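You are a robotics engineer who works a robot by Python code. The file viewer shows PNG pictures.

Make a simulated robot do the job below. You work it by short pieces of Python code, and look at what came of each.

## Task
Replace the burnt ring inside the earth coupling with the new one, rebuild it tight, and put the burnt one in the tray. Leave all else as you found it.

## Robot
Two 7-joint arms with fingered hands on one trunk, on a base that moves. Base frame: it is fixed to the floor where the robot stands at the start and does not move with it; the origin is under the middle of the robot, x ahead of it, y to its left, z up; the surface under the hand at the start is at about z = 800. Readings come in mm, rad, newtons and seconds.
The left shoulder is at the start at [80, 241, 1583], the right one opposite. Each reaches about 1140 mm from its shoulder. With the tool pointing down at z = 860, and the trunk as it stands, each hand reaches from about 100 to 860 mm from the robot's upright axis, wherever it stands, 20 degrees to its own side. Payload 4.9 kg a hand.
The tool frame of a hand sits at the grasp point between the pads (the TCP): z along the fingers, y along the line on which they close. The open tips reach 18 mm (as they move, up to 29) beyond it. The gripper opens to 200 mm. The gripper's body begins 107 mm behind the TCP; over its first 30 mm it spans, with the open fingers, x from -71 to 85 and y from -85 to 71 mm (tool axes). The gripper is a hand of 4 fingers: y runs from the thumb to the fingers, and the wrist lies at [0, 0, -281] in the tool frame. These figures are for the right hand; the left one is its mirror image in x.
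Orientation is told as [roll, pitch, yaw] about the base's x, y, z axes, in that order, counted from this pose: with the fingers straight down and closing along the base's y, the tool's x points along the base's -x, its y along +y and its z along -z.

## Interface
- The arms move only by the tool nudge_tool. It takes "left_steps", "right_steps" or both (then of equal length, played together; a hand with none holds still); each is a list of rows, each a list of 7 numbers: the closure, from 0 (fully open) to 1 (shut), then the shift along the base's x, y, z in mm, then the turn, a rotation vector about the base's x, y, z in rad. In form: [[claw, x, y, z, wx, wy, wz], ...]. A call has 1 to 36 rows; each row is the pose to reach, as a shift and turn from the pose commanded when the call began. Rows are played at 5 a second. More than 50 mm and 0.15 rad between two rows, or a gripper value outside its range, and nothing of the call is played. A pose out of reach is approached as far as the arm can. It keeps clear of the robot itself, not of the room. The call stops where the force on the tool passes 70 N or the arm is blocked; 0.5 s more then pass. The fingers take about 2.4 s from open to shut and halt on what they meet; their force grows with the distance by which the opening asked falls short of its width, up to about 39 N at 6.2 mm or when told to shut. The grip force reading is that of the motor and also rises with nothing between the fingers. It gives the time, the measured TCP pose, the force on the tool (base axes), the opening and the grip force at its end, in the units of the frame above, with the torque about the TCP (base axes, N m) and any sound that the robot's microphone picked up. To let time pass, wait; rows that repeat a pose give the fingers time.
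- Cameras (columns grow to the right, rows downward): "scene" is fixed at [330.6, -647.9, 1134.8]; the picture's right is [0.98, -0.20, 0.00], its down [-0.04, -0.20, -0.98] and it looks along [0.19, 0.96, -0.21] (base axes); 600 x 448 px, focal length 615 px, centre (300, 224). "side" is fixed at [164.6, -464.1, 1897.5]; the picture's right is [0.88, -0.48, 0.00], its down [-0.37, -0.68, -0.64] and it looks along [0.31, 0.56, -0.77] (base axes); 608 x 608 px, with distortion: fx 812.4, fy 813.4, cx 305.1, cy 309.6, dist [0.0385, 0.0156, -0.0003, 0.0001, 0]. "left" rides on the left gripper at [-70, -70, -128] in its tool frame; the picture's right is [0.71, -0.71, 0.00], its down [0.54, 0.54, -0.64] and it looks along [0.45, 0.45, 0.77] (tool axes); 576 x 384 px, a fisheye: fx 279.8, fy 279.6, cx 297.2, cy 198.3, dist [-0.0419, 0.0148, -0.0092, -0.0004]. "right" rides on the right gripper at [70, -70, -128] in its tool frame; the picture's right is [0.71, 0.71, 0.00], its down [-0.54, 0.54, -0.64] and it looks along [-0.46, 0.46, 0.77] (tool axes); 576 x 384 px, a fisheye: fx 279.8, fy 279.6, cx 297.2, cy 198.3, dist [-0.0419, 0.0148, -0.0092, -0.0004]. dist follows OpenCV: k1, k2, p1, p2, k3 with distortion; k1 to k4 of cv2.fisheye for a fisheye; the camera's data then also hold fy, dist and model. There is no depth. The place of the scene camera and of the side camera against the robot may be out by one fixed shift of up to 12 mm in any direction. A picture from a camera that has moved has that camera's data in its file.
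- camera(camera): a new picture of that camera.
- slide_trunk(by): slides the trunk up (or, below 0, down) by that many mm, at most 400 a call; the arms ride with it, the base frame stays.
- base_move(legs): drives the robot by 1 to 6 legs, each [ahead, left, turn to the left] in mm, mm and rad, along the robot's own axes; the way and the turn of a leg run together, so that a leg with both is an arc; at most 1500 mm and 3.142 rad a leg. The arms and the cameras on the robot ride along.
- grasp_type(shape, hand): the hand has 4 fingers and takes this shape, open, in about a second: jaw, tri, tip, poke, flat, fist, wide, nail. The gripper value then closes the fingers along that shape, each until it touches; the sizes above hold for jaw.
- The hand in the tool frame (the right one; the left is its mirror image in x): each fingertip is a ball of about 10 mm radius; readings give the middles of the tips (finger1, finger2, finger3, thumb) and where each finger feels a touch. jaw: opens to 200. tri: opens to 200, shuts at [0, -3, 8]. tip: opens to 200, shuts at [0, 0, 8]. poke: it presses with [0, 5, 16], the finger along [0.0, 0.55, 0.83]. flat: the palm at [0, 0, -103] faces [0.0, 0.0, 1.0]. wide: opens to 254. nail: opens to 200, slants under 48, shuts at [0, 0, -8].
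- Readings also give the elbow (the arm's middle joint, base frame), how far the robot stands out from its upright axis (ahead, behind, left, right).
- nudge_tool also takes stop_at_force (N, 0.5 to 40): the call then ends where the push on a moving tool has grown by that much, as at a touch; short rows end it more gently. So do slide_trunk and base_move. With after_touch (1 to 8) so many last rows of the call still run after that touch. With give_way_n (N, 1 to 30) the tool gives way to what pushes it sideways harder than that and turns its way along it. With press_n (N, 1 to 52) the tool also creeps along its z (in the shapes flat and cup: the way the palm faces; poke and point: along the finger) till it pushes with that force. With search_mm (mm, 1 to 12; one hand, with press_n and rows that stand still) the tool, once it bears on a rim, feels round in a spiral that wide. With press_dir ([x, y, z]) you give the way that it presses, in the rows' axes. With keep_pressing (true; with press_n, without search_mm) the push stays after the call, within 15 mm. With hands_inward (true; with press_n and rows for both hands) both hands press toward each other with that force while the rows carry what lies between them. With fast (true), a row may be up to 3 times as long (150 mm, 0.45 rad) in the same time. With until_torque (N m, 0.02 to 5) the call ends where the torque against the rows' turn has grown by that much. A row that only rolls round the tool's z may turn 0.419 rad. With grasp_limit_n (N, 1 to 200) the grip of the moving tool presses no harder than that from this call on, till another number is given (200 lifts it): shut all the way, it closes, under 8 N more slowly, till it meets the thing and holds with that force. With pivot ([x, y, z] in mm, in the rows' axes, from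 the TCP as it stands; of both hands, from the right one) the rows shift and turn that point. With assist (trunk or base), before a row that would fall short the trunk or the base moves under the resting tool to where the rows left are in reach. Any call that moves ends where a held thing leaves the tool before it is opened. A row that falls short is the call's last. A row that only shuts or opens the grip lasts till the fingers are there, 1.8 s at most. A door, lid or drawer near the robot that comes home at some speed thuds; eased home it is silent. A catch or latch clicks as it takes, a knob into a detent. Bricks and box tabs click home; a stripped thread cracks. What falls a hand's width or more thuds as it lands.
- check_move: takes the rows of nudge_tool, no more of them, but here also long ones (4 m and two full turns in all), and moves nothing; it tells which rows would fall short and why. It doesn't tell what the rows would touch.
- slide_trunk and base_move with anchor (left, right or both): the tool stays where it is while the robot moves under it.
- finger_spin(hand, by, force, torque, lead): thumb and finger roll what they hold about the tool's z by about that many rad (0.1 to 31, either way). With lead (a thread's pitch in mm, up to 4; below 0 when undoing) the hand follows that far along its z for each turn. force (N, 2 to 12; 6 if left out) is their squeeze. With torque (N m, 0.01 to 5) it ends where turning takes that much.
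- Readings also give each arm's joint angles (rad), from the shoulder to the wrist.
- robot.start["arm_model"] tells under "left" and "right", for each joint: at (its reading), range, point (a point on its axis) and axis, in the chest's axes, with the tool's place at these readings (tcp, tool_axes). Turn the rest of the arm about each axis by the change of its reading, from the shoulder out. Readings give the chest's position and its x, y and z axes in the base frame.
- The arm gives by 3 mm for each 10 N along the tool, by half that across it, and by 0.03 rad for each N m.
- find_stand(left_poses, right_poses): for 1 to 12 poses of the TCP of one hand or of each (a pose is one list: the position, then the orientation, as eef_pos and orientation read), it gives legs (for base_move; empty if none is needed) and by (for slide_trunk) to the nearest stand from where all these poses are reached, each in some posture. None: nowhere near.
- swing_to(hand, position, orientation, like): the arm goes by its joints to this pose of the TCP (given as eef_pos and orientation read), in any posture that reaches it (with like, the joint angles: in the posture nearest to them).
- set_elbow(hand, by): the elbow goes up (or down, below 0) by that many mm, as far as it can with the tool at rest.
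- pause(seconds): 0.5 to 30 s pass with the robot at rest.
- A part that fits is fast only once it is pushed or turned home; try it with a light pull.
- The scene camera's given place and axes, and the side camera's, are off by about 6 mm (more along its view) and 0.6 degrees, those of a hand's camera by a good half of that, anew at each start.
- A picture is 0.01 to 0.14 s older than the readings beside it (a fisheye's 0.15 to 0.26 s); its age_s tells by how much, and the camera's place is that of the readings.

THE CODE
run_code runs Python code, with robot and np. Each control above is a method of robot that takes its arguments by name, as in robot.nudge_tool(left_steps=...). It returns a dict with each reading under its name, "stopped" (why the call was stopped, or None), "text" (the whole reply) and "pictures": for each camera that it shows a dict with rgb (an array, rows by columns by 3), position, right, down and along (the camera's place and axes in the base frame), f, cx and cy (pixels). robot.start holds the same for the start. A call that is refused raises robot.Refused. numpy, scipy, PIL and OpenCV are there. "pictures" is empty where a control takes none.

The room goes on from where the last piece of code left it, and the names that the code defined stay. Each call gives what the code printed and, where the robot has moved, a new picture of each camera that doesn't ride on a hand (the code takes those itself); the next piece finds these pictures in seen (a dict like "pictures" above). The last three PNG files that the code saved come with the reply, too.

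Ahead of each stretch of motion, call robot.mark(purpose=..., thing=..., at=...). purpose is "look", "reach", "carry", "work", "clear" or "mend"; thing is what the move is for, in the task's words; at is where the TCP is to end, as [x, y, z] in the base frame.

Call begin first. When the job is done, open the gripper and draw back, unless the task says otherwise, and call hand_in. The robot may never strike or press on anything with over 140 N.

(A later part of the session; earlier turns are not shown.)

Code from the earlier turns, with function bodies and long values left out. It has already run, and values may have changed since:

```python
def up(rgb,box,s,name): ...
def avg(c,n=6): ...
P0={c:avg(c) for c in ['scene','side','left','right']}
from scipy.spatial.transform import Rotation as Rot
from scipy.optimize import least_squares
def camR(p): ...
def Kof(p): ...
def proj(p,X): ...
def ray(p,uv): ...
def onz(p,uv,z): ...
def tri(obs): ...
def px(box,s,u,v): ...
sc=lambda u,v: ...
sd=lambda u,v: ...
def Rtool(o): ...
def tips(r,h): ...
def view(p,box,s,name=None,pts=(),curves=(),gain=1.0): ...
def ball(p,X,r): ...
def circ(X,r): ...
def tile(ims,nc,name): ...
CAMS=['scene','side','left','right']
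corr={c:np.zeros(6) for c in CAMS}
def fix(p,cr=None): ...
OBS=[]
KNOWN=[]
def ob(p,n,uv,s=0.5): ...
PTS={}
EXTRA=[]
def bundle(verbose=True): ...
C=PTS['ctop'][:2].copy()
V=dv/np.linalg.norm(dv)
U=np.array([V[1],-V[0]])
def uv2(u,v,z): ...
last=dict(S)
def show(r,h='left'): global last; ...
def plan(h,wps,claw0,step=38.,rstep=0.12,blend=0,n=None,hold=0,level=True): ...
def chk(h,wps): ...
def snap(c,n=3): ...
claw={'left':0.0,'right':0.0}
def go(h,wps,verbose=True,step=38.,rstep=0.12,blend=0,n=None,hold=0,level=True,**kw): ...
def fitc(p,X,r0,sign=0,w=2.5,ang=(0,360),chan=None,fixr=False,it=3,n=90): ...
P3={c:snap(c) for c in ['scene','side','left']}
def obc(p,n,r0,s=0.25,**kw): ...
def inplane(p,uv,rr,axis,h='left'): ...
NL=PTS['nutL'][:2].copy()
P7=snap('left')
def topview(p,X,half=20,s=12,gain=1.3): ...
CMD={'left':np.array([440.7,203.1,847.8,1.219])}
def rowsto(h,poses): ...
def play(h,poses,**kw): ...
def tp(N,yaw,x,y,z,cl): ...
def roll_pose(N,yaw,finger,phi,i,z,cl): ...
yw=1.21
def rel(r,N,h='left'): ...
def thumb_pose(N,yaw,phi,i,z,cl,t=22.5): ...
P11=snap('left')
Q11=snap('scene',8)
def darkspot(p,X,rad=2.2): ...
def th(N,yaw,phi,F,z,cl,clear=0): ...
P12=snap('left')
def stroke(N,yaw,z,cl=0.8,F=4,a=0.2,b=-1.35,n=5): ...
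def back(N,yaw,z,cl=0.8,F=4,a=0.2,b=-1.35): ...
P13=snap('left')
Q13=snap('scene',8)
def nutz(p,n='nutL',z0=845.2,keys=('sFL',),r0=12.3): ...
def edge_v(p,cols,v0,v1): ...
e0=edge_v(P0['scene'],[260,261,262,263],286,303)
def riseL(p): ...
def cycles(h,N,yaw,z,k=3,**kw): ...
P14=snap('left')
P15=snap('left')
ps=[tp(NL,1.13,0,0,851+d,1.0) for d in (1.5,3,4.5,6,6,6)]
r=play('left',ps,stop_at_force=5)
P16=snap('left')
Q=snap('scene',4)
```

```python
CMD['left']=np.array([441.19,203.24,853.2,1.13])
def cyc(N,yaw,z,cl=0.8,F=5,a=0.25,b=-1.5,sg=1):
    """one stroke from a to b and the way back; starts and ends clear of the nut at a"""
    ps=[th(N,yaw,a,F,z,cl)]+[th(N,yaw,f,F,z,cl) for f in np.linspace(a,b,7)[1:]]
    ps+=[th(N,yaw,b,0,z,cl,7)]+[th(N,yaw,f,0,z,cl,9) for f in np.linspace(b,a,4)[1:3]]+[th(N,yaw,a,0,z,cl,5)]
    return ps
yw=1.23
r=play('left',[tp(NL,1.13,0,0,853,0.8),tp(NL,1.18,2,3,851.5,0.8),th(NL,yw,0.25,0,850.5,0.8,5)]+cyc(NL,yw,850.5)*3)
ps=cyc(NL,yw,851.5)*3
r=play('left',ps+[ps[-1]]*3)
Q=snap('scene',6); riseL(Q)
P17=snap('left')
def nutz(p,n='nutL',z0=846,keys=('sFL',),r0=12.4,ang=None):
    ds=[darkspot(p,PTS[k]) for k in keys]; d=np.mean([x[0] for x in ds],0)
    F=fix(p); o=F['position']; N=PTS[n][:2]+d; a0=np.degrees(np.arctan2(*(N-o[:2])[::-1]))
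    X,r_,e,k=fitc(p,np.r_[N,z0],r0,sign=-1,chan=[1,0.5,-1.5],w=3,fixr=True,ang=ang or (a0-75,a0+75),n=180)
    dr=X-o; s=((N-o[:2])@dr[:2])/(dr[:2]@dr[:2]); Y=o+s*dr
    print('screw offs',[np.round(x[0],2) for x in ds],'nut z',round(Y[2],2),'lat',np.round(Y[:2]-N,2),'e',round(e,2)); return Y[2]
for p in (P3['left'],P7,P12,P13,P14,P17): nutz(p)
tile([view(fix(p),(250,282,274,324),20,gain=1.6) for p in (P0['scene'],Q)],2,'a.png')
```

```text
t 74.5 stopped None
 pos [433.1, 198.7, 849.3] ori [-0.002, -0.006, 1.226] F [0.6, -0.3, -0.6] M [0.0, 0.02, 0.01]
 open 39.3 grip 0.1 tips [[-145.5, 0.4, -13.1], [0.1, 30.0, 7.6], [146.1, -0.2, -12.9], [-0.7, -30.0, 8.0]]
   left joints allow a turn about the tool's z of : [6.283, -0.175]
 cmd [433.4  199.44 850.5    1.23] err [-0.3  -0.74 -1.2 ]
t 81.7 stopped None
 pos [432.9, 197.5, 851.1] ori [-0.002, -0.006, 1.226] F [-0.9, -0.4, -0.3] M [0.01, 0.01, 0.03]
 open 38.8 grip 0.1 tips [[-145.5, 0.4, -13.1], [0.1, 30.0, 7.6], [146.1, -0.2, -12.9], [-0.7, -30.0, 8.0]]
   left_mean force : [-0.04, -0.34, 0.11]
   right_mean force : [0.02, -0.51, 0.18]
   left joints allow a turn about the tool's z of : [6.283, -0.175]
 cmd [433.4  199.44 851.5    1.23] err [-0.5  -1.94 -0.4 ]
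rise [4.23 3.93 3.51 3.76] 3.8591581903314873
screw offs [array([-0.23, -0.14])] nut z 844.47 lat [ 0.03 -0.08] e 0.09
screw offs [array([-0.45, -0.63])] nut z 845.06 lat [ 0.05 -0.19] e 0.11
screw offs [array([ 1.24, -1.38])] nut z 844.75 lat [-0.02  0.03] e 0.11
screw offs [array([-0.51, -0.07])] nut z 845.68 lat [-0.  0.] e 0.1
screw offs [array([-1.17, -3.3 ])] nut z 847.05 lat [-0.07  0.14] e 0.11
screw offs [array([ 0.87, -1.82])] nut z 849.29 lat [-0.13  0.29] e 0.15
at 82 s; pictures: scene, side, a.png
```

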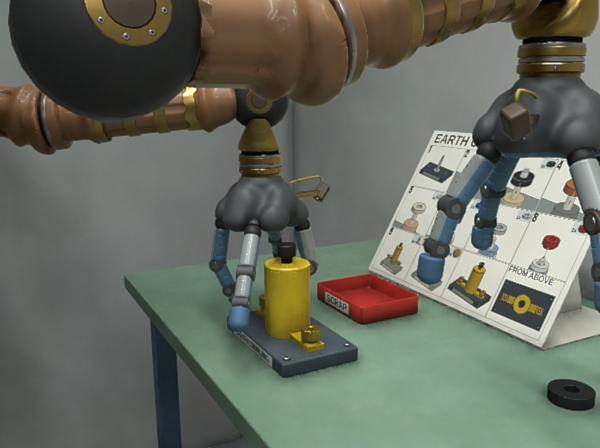

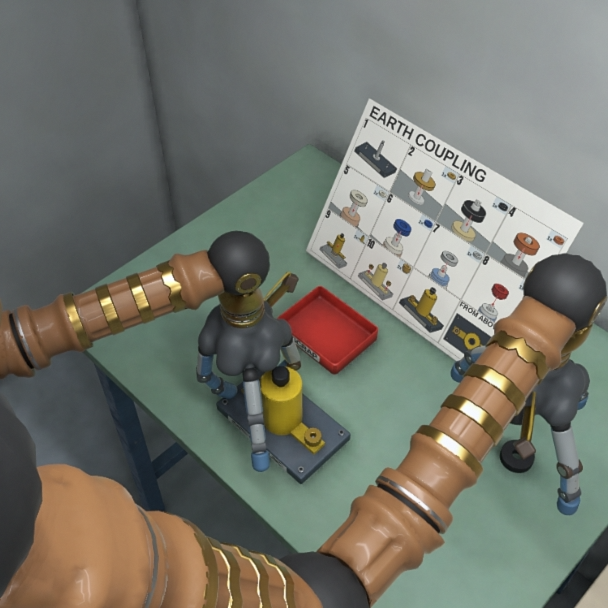

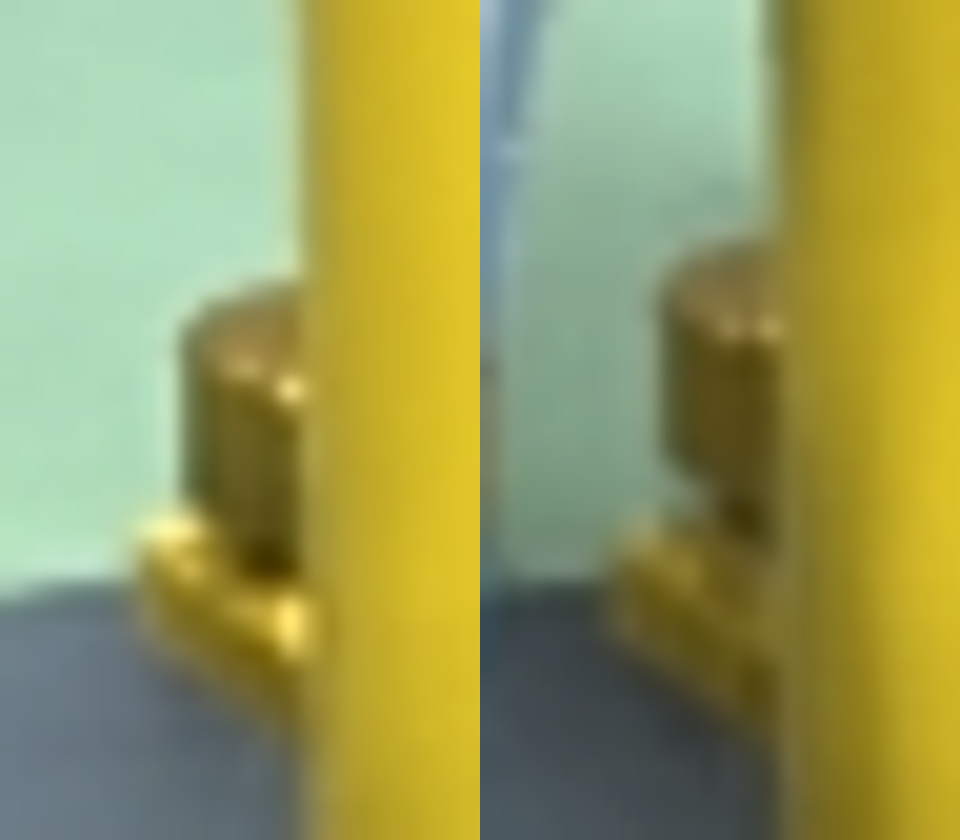

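```python
ps=cyc(NL,yw,852.5)*3
r=play('left',ps+[ps[-1]]*3)
Qp=Q; Q=snap('scene',8); riseL(Q)
P18=snap('left'); nutz(P18,z0=850)
tile([view(fix(p),(250,282,274,324),20,gain=1.6) for p in (Qp,Q)],2,'a.png')
tile([view(fix(p),(220,90,380,250),4,gain=1.4) for p in (P17,P18)],2,'b.png')
```

```text
t 89.0 stopped None
 pos [434.3, 200.1, 850.6] ori [-0.002, -0.006, 1.226] F [-0.5, 1.0, 0.9] M [0.02, -0.04, 0.0]
 open 38.9 grip 0.1 tips [[-145.5, 0.4, -13.1], [0.1, 30.0, 7.6], [146.1, -0.2, -12.9], [0.1, -28.4, 7.9]]
   left_mean force : [-0.32, -0.26, -0.08]
   right_mean force : [-0.15, 0.02, -0.09]
   left joints allow a turn about the tool's z of : [6.283, -0.175]
 cmd [433.4  199.44 852.5    1.23] err [ 0.9   0.66 -1.9 ]
rise [14.54  6.05  7.48  2.37] 7.609074931031717
screw offs [array([2.39, 0.05])] nut z 849.56 lat [ 0.73 -1.44] e 0.59
at 89 s; pictures: scene, side, a.png, b.png
```

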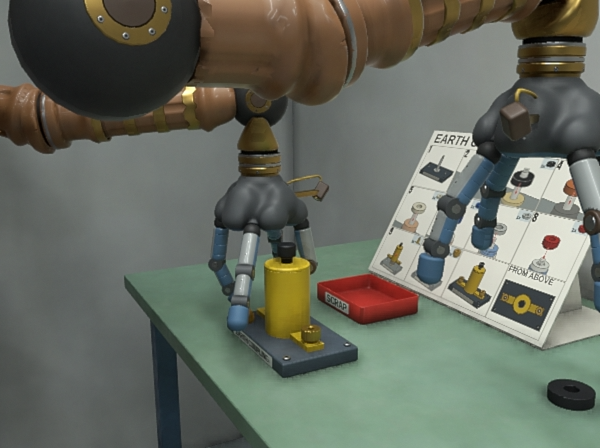

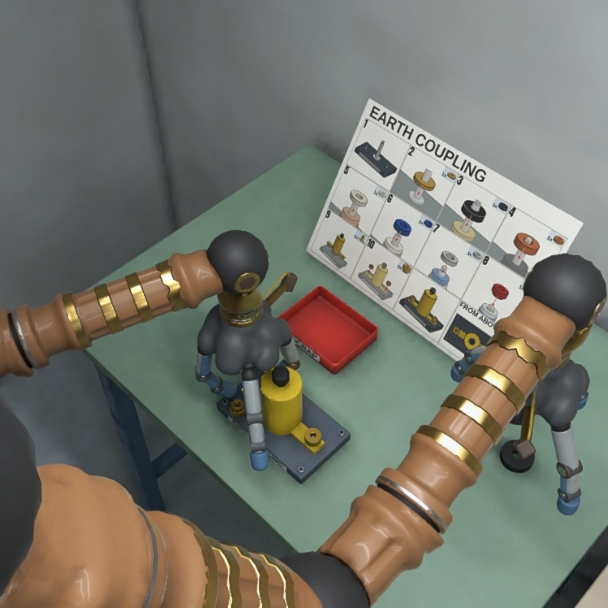

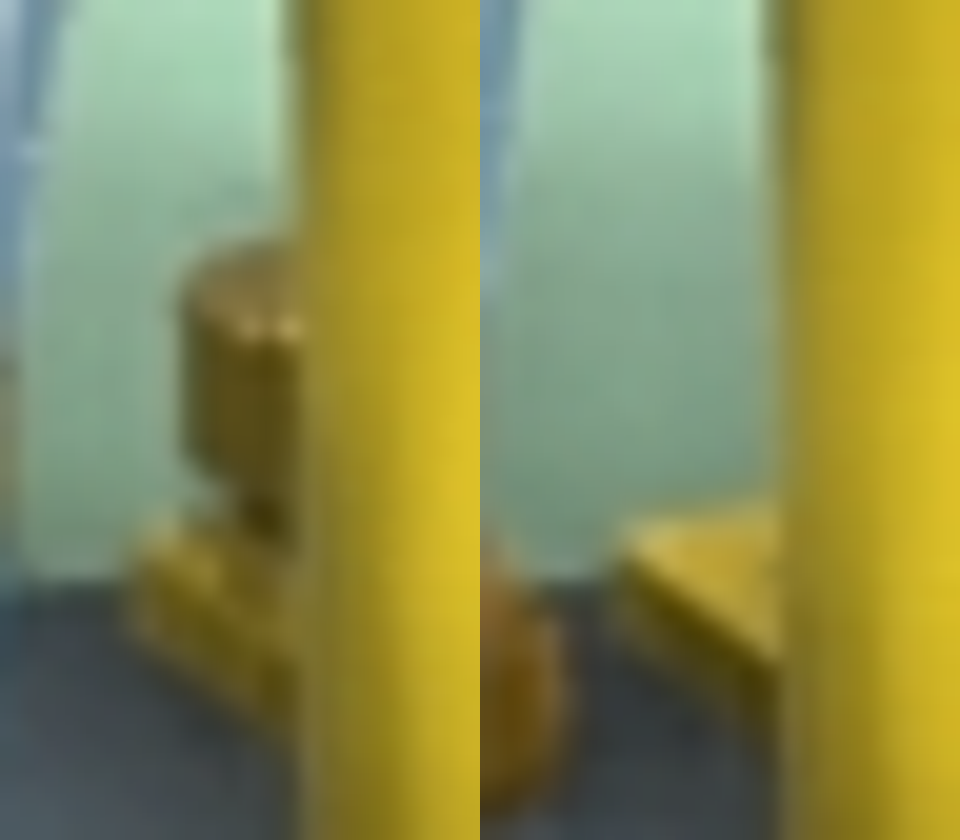

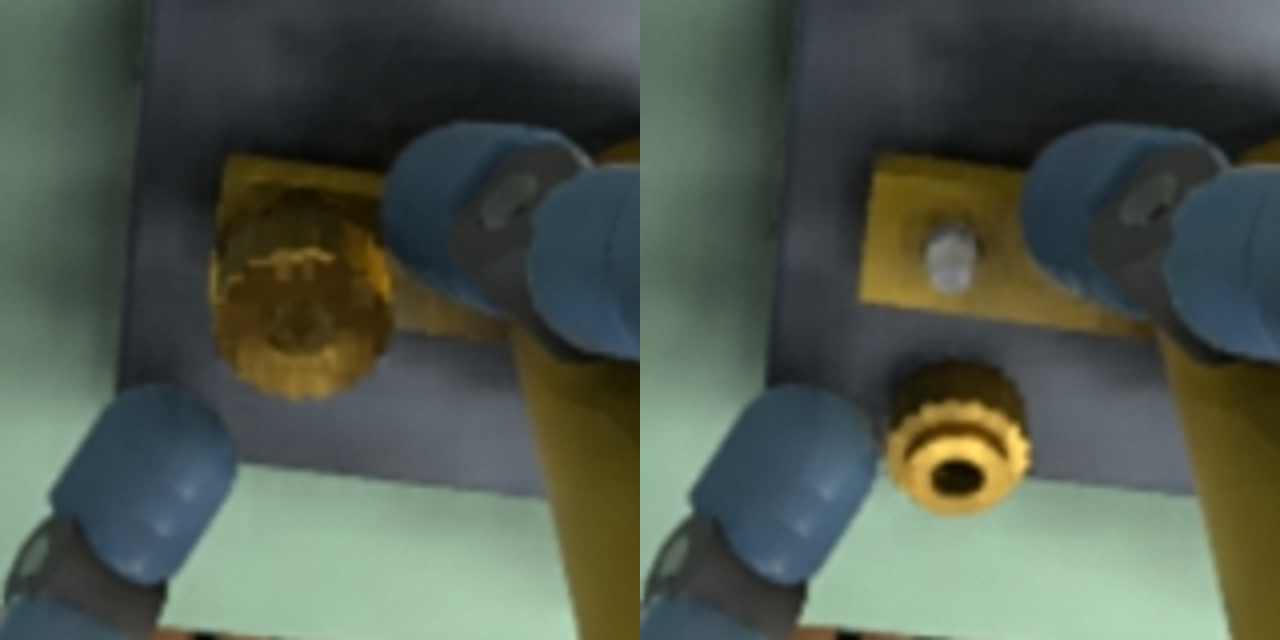

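```python
S18=snap('side',4)
Xc=onz(fix(P18),px((220,90),4,959-640,477),837.5); print('loose nut',Xc,(Xc[:2]-C)@U,(Xc[:2]-C)@V)
def RZ(y): return Rot.from_rotvec([0,0,y])
def asR(o): return o if isinstance(o,Rot) else RZ(o)
CP={'left':CMD['left'][:3].copy(),'right':np.array([667.6,-110.7,975.6])}
CR={'left':Rot.from_euler('xyz',[-0.003,-0.004,CMD['left'][3]]),'right':Rot.identity()}
def mkrows(h,poses):
    return [[float(np.clip(c,0,1))]+[float(x) for x in np.array(p,float)-CP[h]]+[float(x) for x in (asR(o)*CR[h].inv()).as_rotvec()] for p,o,c in poses]
def P_(q): return (np.array(q[:3],float),q[3],q[4]) if len(q)==5 else q
def run(d,**kw):
    d={h:[P_(q) for q in ps] for h,ps in d.items()}
    n=max(len(v) for v in d.values()); d={h:v+[v[-1]]*(n-len(v)) for h,v in d.items()}
    r=robot.nudge_tool(**{h+'_steps':mkrows(h,v) for h,v in d.items()},**kw)
    for h,v in d.items():
        show(r,h)
        if r['stopped'] is None and not ('press_n' in kw or 'give_way_n' in kw): CP[h]=np.array(v[-1][0],float); CR[h]=asR(v[-1][1]); claw[h]=v[-1][2]
        else:
            pts=[(CP[h],CR[h],claw[h])]+[(np.array(p,float),asR(o),c) for p,o,c in v]; m=np.array(r[h+'_eef_pos']); mo=Rot.from_euler('xyz',r[h+'_orientation']); best=None
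            for a,b in zip(pts[:-1],pts[1:]):
                rv=(b[1]*a[1].inv()).as_rotvec()
                for f in np.linspace(0,1,41):
                    p=a[0]+f*(b[0]-a[0]); o=Rot.from_rotvec(f*rv)*a[1]; e=np.sum((p-m)**2)+(200*(o*mo.inv()).magnitude())**2
                    if best is None or e<best[0]: best=(e,p,o,b[2])
            CP[h],CR[h],claw[h]=best[1:]
            if 'press_n' in kw: CP[h]=np.array(v[-1][0],float); CP[h][2]=m[2]; CR[h]=asR(v[-1][1]); claw[h]=v[-1][2]
        print(' cmd',CP[h],CR[h].as_euler('xyz'),'err',np.array(r[h+'_eef_pos'])-CP[h],'j',r[h+'_joint angles'])
    return r
def path(h,wps,step=36.,rstep=0.12,blend=20,n=None,hold=0,start=None,cstep=0.07):
    W=[start or (CP[h],CR[h],claw[h])]+[P_(w) for w in wps]; W=[(np.array(p,float),asR(o),c) for p,o,c in W]
    rvs=[(b[1]*a[1].inv()).as_rotvec() for a,b in zip(W[:-1],W[1:])]
    L=np.array([max(np.linalg.norm(b[0]-a[0])/step,np.linalg.norm(rv)/rstep,abs(b[2]-a[2])/cstep,1e-3) for a,b,rv in zip(W[:-1],W[1:],rvs)])
    s=np.r_[0,np.cumsum(L)]; N=800; g=np.linspace(0,s[-1],N); D=[]; qp=None
    for x in g:
        i=min(np.searchsorted(s,x,'right')-1,len(L)-1); f=(x-s[i])/L[i]; a,b=W[i],W[i+1]
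        q=(Rot.from_rotvec(f*rvs[i])*a[1]).as_quat()
        if qp is not None and q@qp<0: q=-q
        qp=q; D.append(np.r_[a[0]+f*(b[0]-a[0]),q,a[2]+f*(b[2]-a[2])])
    D=np.array(D)
    if blend>0 and len(W)>2:
        k=min(max(1,int(blend/step/s[-1]*N)),N//3)
        E=np.vstack([2*D[0]-D[k:0:-1],D,2*D[-1]-D[-2:-k-2:-1]]); w=np.hanning(2*k+3)[1:-1]; w/=w.sum()
        D=np.stack([np.convolve(E[:,i],w,'valid') for i in range(8)],1)
    if n is None: n=int(np.ceil(s[-1]+2))
    t=np.linspace(0,1,1001); a=min(0.5,2.0/n); vel=np.minimum(1,np.minimum(t,1-t)/a); pr=np.cumsum(vel); pr=(pr-pr[0])/(pr[-1]-pr[0])
    out=[]
    for i in range(1,n+1):
        f=np.interp(i/n,t,pr); q=np.array([np.interp(f*s[-1],g,D[:,j]) for j in range(8)])
        out.append((q[:3],Rot.from_quat(q[3:7]),q[7]))
    out[-1]=W[-1]
    return out+[out[-1]]*hold
def mv(h,wps,step=36.,rstep=0.12,blend=20,n=None,hold=3,cstep=0.07,**kw):
    ps=path(h,wps,step,rstep,blend,n,hold,cstep=cstep); print(len(ps),'rows'); return run({h:ps},**kw)
def hsnap(h,n=3,usecmd=True):
    """hand picture, placed at the commanded position (the reading is noisier)"""
    p=snap(h,n); p['read_position']=p['position'].copy()
    if usecmd:
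        Rt=Rtool(last[h+'_orientation']); p['position']=CP[h]+Rt@np.array([-70. if h=='left' else 70.,-70,-128])
    return p
def mark(pu,th_,at): robot.mark(purpose=pu,thing=th_,at=[float(x) for x in at])
NR=PTS['nutR'][:2].copy()
YR=np.arctan2(V[1],V[0])-np.radians(52)-np.pi/2; print(YR)
mark('reach','right thumb nut of the earth coupling',np.r_[NR,849])
p0=CP['left'].copy()
r=mv('left',[(np.r_[p0[:2]+V*4,968],1.2,0.8),(np.r_[NR,968],YR,0.8),(np.r_[NR,872],YR,0.8)],blend=16)
P19=hsnap('left'); print(P19['position']-P19['read_position'])
view(fix(P19),(0,0,576,384),2,'a.png',pts=[PTS[k] for k in ['nutR','sNR','sFL','sFR','sNL']],curves=[circ(PTS['nutR'],12.4)],gain=1.2)
```

```text
loose nut [409.   185.58 837.5 ] -36.0523886755459 57.77775154980952
-0.6173326703821235
27 rows
t 94.5 stopped None
 pos [479.1, 75.4, 870.5] ori [0.002, -0.002, -0.62] F [-0.1, -0.3, 0.1] M [0.03, 0.0, -0.04]
 open 39.0 grip 0.1 tips [[-145.5, 0.4, -13.1], [0.1, 30.0, 7.6], [146.1, -0.2, -12.9], [0.1, -28.4, 7.9]]
   left_mean force : [0.11, -0.06, -0.42]
   right_mean force : [-0.14, -0.26, -0.14]
   left joints allow a turn about the tool's z of : [4.363, -1.571]
 cmd [478.49  76.3  872.  ] [ 0.    0.   -0.62] err [ 0.61 -0.9  -1.5 ] j [-0.319, -0.063, -0.075, 1.782, -0.007, -1.714, 1.344]
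[-0.27  0.4  -0.3 ]
at 95 s; pictures: scene, side, a.png
```

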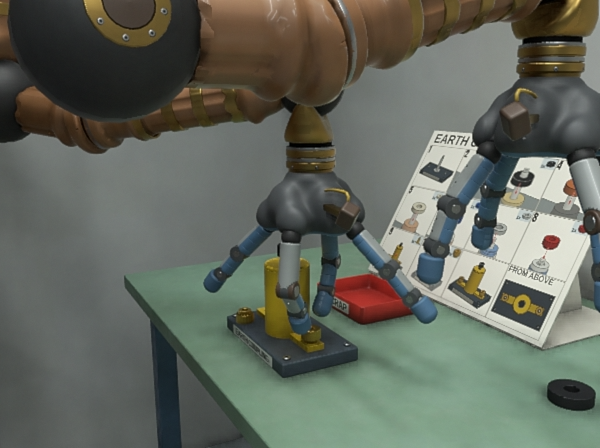

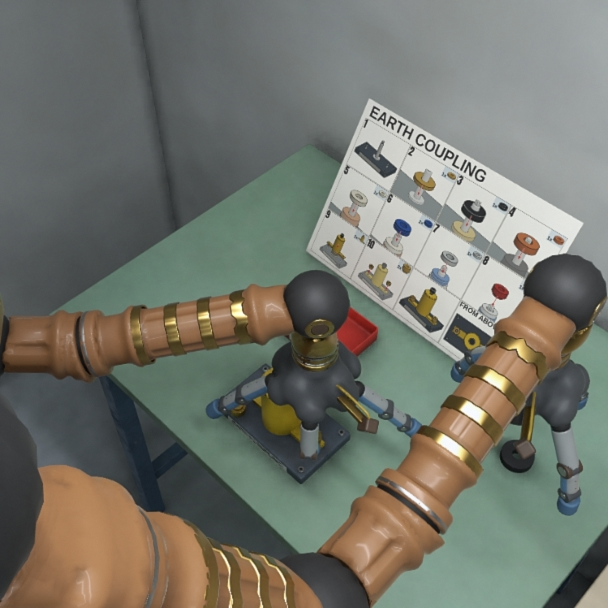

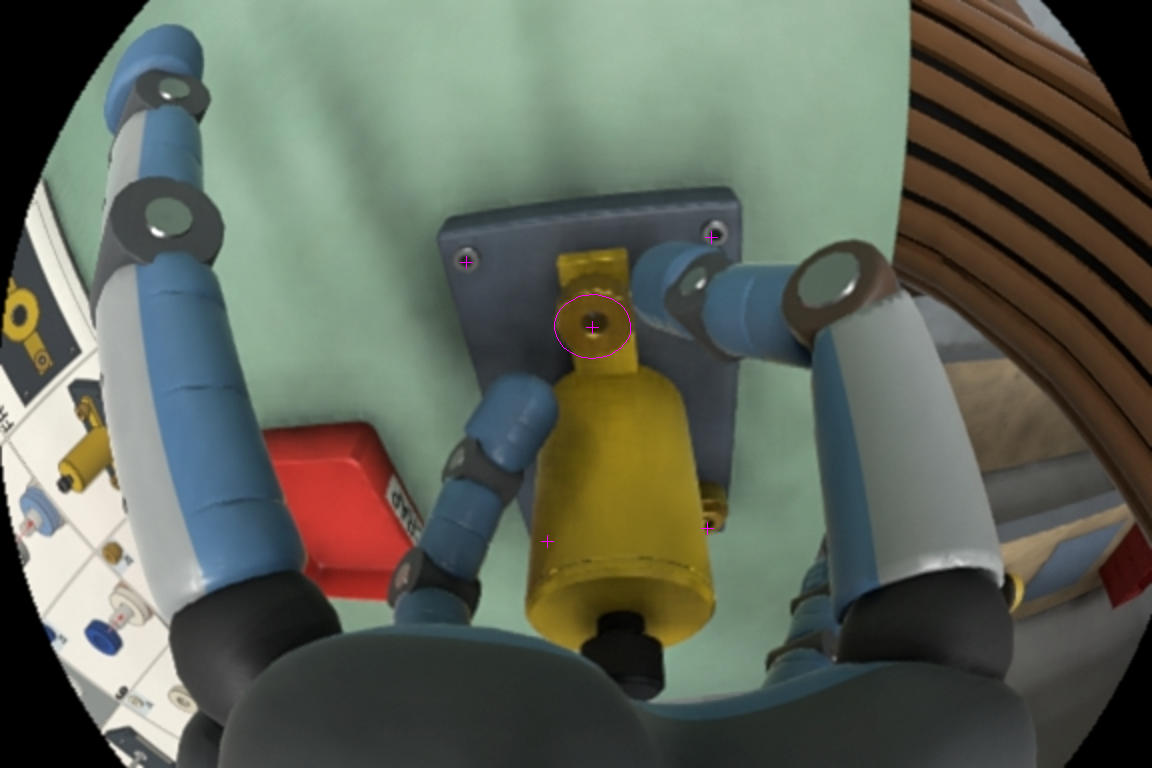

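```python
POFF={}
def fixp(p,cr=None,po=None):
    q=fix(p,cr); o=POFF.get(id(p)) if po is None else po
    if o is not None: q['position']=q['position']+o
    return q
def bundle(verbose=True,only=None):
    names=sorted({o[1] for o in OBS}); hp=[]
    for o in OBS:
        if o[0]['name'] in('left','right') and not any(o[0] is q for q in hp): hp.append(o[0])
    for n in names:
        if n not in PTS:
            oo=[(fix(o[0]),o[2]) for o in OBS if o[1]==n]; PTS[n]=tri(oo)[0] if len(oo)>1 else onz(*oo[0],815)
    k0=24+3*len(names)
    def unpack(x): return {c:x[6*i:6*i+6]*np.array([1,1,1,.001,.001,.001]) for i,c in enumerate(CAMS)},{n:x[24+3*i:27+3*i] for i,n in enumerate(names)},{id(p):x[k0+3*i:k0+3*i+3] for i,p in enumerate(hp)}
    def res(x):
        cr,pt,po=unpack(x); r=[]; cache={}
        def F(p):
            if id(p) not in cache: cache[id(p)]=fixp(p,cr[p['name']],po.get(id(p),np.zeros(3)))
            return cache[id(p)]
        for p,n,uv,s in OBS: r+=list((proj(F(p),pt[n])[0]-uv)/s)
        for p,X,uv,s in KNOWN: r+=list((proj(F(p),X)[0]-uv)/s)
        for c in CAMS:
            sp,sa=(7,.008) if c in('scene','side') else (2.5,.005)
            r+=list(cr[c][:3]/sp)+list(cr[c][3:]/sa)
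        for f in EXTRA: r+=list(f(pt))
        r+=list(x[k0:]/0.8)
        return np.array(r)
    x0=np.concatenate([corr[c]*np.array([1,1,1,1000,1000,1000]) for c in CAMS]+[PTS[n] for n in names]+[POFF.get(id(p),np.zeros(3)) for p in hp])
    s=least_squares(res,x0,loss='soft_l1',f_scale=2,max_nfev=25)
    cr,pt,po=unpack(s.x); corr.update(cr); PTS.update(pt); POFF.update(po)
    sg=np.sqrt(np.diag(np.linalg.pinv(s.jac.T@s.jac)))
    if verbose:
        for i,c in enumerate(CAMS): print(c,corr[c][:3],corr[c][3:]*1000,'sd',sg[6*i:6*i+6])
        for i,n in enumerate(names):
            if only is None or n in only: print(n,PTS[n],'sd',sg[24+3*i:27+3*i],'res',[round(float(np.linalg.norm(proj(fixp(o[0]),PTS[n])[0]-o[2])),1) for o in OBS if o[1]==n])
        print('pose offs',[np.round(POFF[id(p)],1).tolist() for p in hp])
def obs_screws(p,keys,s=0.2):
    for k in keys:
        d,f=darkspot(p,PTS[k]); print(k,d,round(f))
        if f<-30: ob(p,k,proj(fix(p),PTS[k]+np.r_[d,0])[0],s)
obs_screws(P19,['sFR','sNR'])
print(fitc(P19,PTS['nutR'],4.3,sign=1,chan=[1,.5,-1],w=2))
view(fix(P19),(270,135,325,190),14,'a.png',gain=1.5,curves=[circ(PTS['nutR'],12.4),circ(PTS['nutR'],4.3)])
for p in (P7,P13,P17): obs_screws(p,['sFL','sFR'])
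obs_screws(P11,['sFL','sFR','sNL'])
bundle()
```

```text
sFR [ 0.35 -1.08] -50
sNR [-1.13 -1.43] -67
(array([478.22,  74.14, 845.29]), np.float64(4.256652441012928), np.float64(0.12405297186117092), 90)
sFL [-0.45 -0.63] -52
sFR [-0.35 -2.02] -210
sFL [-0.51 -0.07] -40
sFR [-0.17 -0.79] -202
sFL [ 0.87 -1.82] -53
sFR [ 0.53 -1.92] -196
sFL [ 1.11 -0.03] -77
sFR [ 0.81 -0.03] -174
sNL [ 1.4  -0.06] -65
scene [-3.68 -4.2  -2.88] [-1.59 -9.01  6.72] sd [2.13 1.82 2.53 2.   2.32 3.11]
side [-1.18 -2.36  0.09] [-1.55  2.8  -1.82] sd [4.64 4.24 2.22 3.39 3.7  2.01]
left [-0.05 -1.61  1.54] [-4.33  6.54 -0.54] sd [0.85 1.05 1.   3.86 3.28 2.46]
right [ 0.58 -0.23  0.02] [0.3  0.76 0.17] sd [1.83 2.41 2.5  4.92 4.49 4.98]
ctop [459.44 139.17 914.38] sd [0.53 0.73 0.98] res [0.2, 0.3]
knob [459.42 139.17 940.3 ] sd [0.55 0.77 0.95] res [0.1, 0.2]
new [739.01 -88.56 815.74] sd [3.08 3.87 2.6 ] res [0.0, 0.0]
nutL [440.91 202.63 845.39] sd [0.57 0.58 1.01] res [0.1, 0.3, 0.0, 0.0]
nutR [478.28  75.9  845.44] sd [0.68 1.   1.02] res [0.3, 0.1]
sFL [477.69 231.99 821.71] sd [0.55 0.59 0.94] res [0.3, 0.1, 0.1, 0.1, 0.2, 0.1, 0.1]
sFR [525.09  70.85 821.73] sd [0.54 0.62 0.92] res [0.4, 0.7, 0.1, 0.2, 0.1, 0.1, 0.2, 0.1, 0.1]
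sNL [393.35 207.18 821.65] sd [0.58 0.61 0.93] res [0.3, 0.1, 0.0, 0.0]
sNR [440.95  46.23 821.7 ] sd [0.55 0.58 0.92] res [0.6, 0.5, 0.1]
pose offs [[-0.4, 0.1, 0.3], [-0.1, 0.0, -0.0], [0.1, -0.7, -0.3], [0.5, -0.1, 0.6], [0.1, 0.4, -0.4], [0.5, 0.3, -0.9], [0.6, -0.3, -0.4], [-0.4, 1.6, 0.3], [-0.7, -0.1, 0.6]]
at 95 s; pictures: a.png
```

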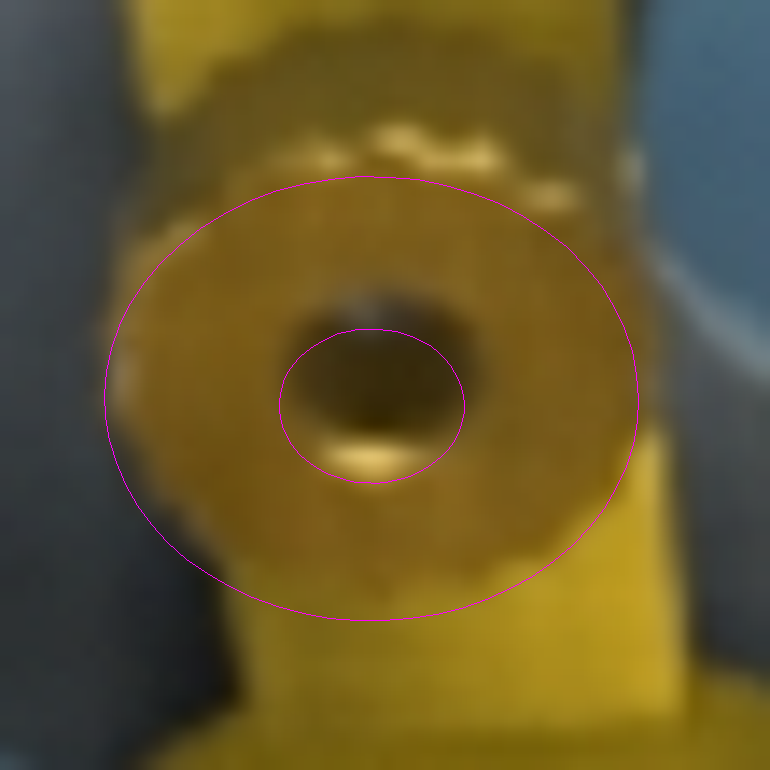

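```python
ob(P19,'nutR',px((270,135),14,386,376),.3); bundle(only=['nutR','nutL','ctop'])
NR=PTS['nutR'][:2].copy(); NL=PTS['nutL'][:2].copy(); C=PTS['ctop'][:2].copy()
ps=path('left',[(np.r_[NR,849.5],YR,0.82)],step=12)+[(np.r_[NR,849.5],YR,1.0)]*4
r=run({'left':ps},grasp_limit_n=20); rel(r,NR)
mark('work','right thumb nut: crack it loose',np.r_[NR,849.5])
r=run({'left':[(np.r_[NR,849.5],YR+0.05,1.0)]*2})
r=run({'left':[(np.r_[NR,849.5],YR+0.11,1.0)]*2})
r=run({'left':[(np.r_[NR,849.5],YR+0.19,1.0)]*2})
P20=hsnap('left')
view(fix(P20),(130,20,530,300),3,'b.png',pts=list(tips(r,'left')),curves=[circ(PTS['nutR'],12.4)],gain=1.3)
```

```text
scene [-3.64 -4.23 -2.8 ] [-1.58 -9.06  6.87] sd [2.12 1.83 2.52 2.   2.31 3.12]
side [-0.83 -1.79  0.11] [-1.12  2.53 -1.84] sd [4.59 4.16 2.22 3.34 3.66 2.01]
left [-0.08 -1.56  1.53] [-4.35  6.73 -0.86] sd [0.85 1.05 1.   3.85 3.25 2.43]
right [ 0.61 -0.24  0.02] [0.31 0.8  0.17] sd [1.83 2.41 2.5  4.93 4.49 4.98]
ctop [459.38 138.91 914.54] sd [0.51 0.67 0.96] res [0.2, 0.3]
nutL [440.93 202.64 845.52] sd [0.57 0.58 1.01] res [0.2, 0.3, 0.0, 0.0]
nutR [478.1   75.29 845.59] sd [0.49 0.69 1.01] res [0.4, 0.3, 0.1]
pose offs [[-0.5, 0.1, 0.3], [-0.1, 0.0, -0.0], [0.1, -0.7, -0.4], [0.5, -0.1, 0.6], [0.1, 0.5, -0.4], [0.5, 0.3, -0.9], [0.6, -0.2, -0.4], [-0.4, 1.6, 0.3], [-0.7, -0.1, 0.5]]
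t 97.7 stopped None
 pos [477.1, 74.6, 848.6] ori [0.002, -0.002, -0.62] F [-0.3, 0.5, 0.6] M [0.01, -0.02, 0.01]
 open 20.0 grip 19.7 tips [[-119.1, 0.6, 4.9], [-0.1, 19.1, 8.5], [118.1, -0.7, 5.7], [0.0, -17.7, 7.8]]
   left_mean force : [0.19, 0.15, 0.03]
   left_touch : [None, [-0.9, 13.1, 7.9], None, [0.0, -12.6, 7.9]]
   right_mean force : [-0.06, -0.05, 0.16]
   left joints allow a turn about the tool's z of : [4.363, -1.571]
 cmd [478.1   75.29 849.5 ] [ 0.    0.   -0.62] err [-1.   -0.69 -0.9 ] j [-0.319, -0.065, -0.077, 1.73, -0.009, -1.66, 1.346]
 nut in tool [-0.41  1.14] F tool [-0.07  0.23 -0.03]
t 98.3 stopped None
 pos [476.9, 74.7, 848.5] ori [0.0, 0.0, -0.572] F [0.4, 0.9, 0.1] M [0.03, 0.01, -0.04]
 open 20.0 grip 20.2 tips [[-116.2, -0.1, 5.8], [-0.1, 19.1, 8.5], [115.8, 0.1, 6.1], [0.0, -17.7, 7.8]]
   left_touch : [None, [0.1, 12.9, 8.1], None, [0.2, -13.1, 8.5]]
   left joints allow a turn about the tool's z of : [4.363, -1.571]
 cmd [478.1   75.29 849.5 ] [ 0.    0.   -0.57] err [-1.2  -0.59 -1.  ] j [-0.318, -0.065, -0.079, 1.728, -0.009, -1.66, 1.393]
t 99.3 stopped None
 pos [476.8, 74.8, 848.8] ori [0.003, 0.002, -0.513] F [0.4, -0.8, -0.9] M [0.02, 0.01, -0.01]
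 open 20.0 grip 19.9 tips [[-116.2, -0.1, 5.8], [-1.2, 20.1, 7.3], [115.8, 0.1, 6.1], [0.0, -17.7, 7.8]]
   left_touch : [None, [-0.2, 13.1, 7.6], None, [-0.6, -12.5, 7.4]]
   left joints allow a turn about the tool's z of : [4.363, -1.571]
 cmd [478.1   75.29 849.5 ] [ 0.    0.   -0.51] err [-1.3  -0.49 -0.7 ] j [-0.314, -0.063, -0.08, 1.728, -0.009, -1.663, 1.45]
t 99.8 stopped None
 pos [477.0, 74.9, 848.9] ori [0.002, 0.004, -0.438] F [0.8, -0.8, -0.1] M [0.02, 0.0, -0.03]
 open 19.7 grip 19.4 tips [[-116.2, -0.1, 5.8], [0.1, 18.5, 8.5], [115.8, 0.1, 6.1], [0.0, -17.7, 7.8]]
   left_touch : [None, [0.3, 13.8, 8.0], None, [0.1, -12.0, 8.4]]
   left joints allow a turn about the tool's z of : [4.538, -1.396]
 cmd [478.1   75.29 849.5 ] [ 0.    0.   -0.43] err [-1.1  -0.39 -0.6 ] j [-0.311, -0.063, -0.084, 1.728, -0.009, -1.665, 1.529]
at 100 s; pictures: scene, side, b.png
```

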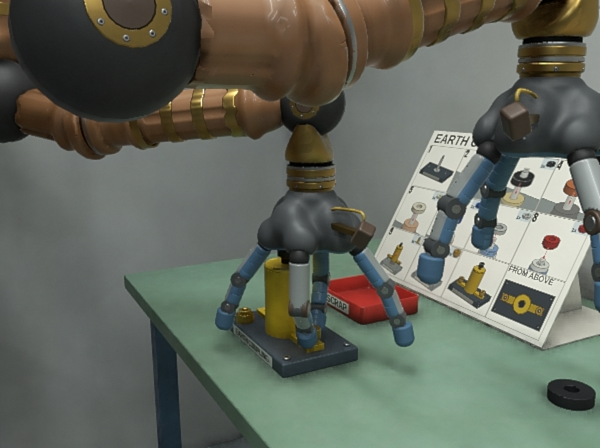

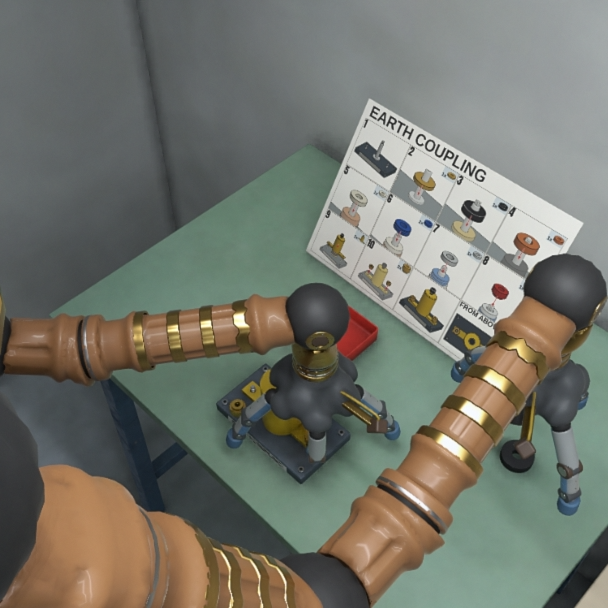

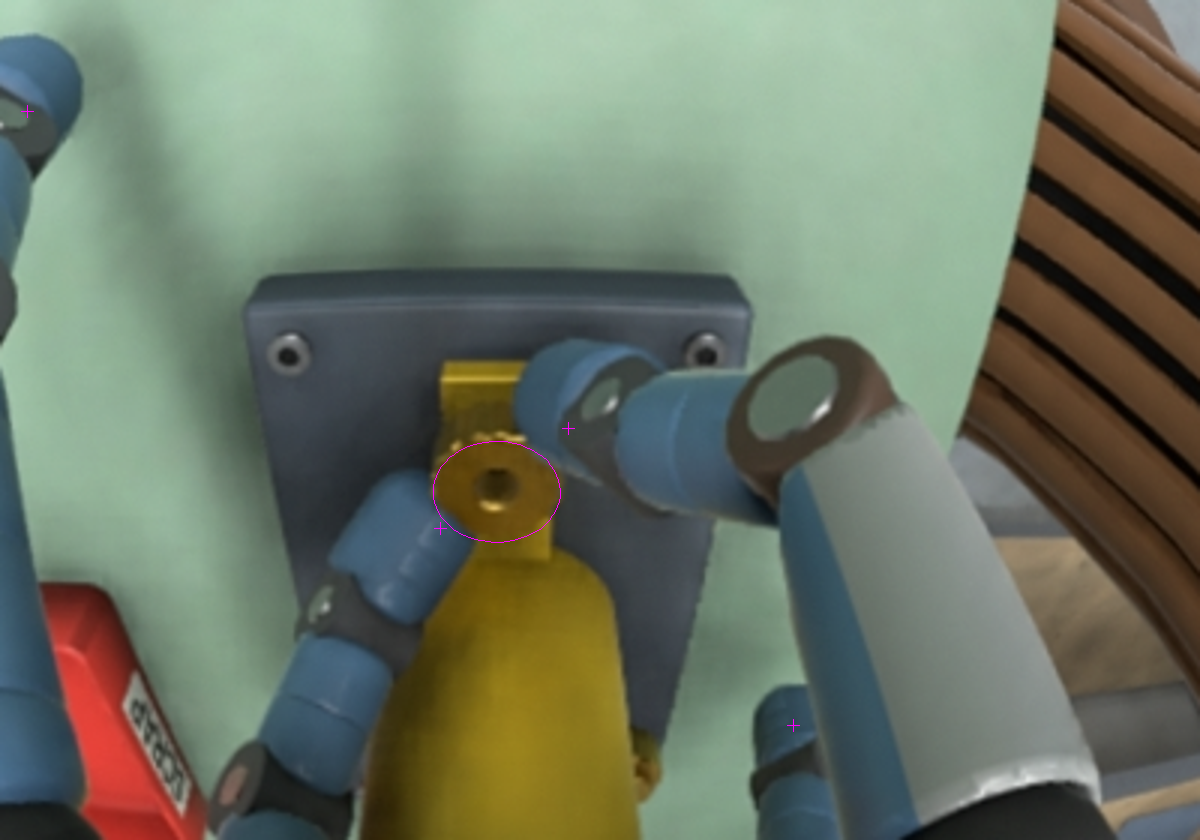

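```python
def fg(N,yaw,phi,F,z,cl,clear=0,side=-1):
    t=(1-cl)*100+10.0; rho=20+clear
    return tp(N,yaw,(rho-0.5*F)*np.sin(phi),side*(t-(rho-1.5*F)*np.cos(phi)),z,cl)
def cyc(N,yaw,z,a,b,side,cl=0.8,F=5):
    g=lambda f,F_,c=0: fg(N,yaw,f,F_,z,cl,c,side)
    ps=[g(a,F)]+[g(f,F) for f in np.linspace(a,b,7)[1:]]
    return ps+[g(b,0,5 if b>0 else 7)]+[g(f,0,9) for f in np.linspace(b,a,4)[1:3]]+[g(a,0,5 if a>0 else 7)]
mark('work','right thumb nut: roll it up the stud',np.r_[NR,852])
yr=YR-0.03
pre=[tp(NR,YR+0.19,0,0,849.5,0.8),tp(NR,YR+0.1,-8,0,849.5,0.8),tp(NR,YR+0.02,-20,-10,849.5,0.8),fg(NR,yr,-1.5,0,849.5,0.8,7)]
r=run({'left':pre+cyc(NR,yr,849.5,-1.5,0.25,-1)*2})
ps=cyc(NR,yr,850.5,-1.5,0.25,-1)*3
r=run({'left':ps+[ps[-1]]*3})
Q21=snap('scene',8); P21=hsnap('left')
tile([view(fix(p),(295,315,331,355),16,gain=1.6) for p in (P0['scene'],Q21)],2,'a.png')
view(fix(P21),(130,20,530,300),3,'b.png',curves=[circ(PTS['nutR'],12.4)],gain=1.3)
```

```text
t 106.9 stopped None
 pos [482.6, 35.9, 849.5] ori [0.003, 0.001, -0.65] F [0.2, 0.1, 0.7] M [0.0, 0.0, 0.02]
 open 39.8 grip 0.1 tips [[-145.9, 0.1, -12.6], [0.7, 29.7, 8.1], [142.2, -0.2, -9.9], [0.3, -29.8, 8.5]]
   left joints allow a turn about the tool's z of : [4.363, -1.571]
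 cmd [482.64  36.64 849.5 ] [ 0.    0.   -0.65] err [-0.04 -0.74  0.  ] j [-0.347, -0.017, -0.127, 1.681, -0.007, -1.662, 1.396]
t 114.2 stopped None
 pos [484.0, 35.9, 848.8] ori [0.003, 0.003, -0.65] F [0.2, -0.3, -0.9] M [0.03, 0.05, 0.0]
 open 39.1 grip 0.0 tips [[-145.9, 0.1, -12.6], [0.0, 28.8, 7.6], [142.2, -0.2, -9.9], [0.3, -29.8, 8.5]]
   left_mean force : [-0.1, -0.03, -0.12]
   right_mean force : [0.09, -0.01, 0.32]
   left joints allow a turn about the tool's z of : [4.363, -1.571]
 cmd [482.64  36.64 850.5 ] [ 0.    0.   -0.65] err [ 1.36 -0.74 -1.7 ] j [-0.34, -0.017, -0.133, 1.684, -0.007, -1.663, 1.395]
at 114 s; pictures: scene, side, a.png, b.png
```

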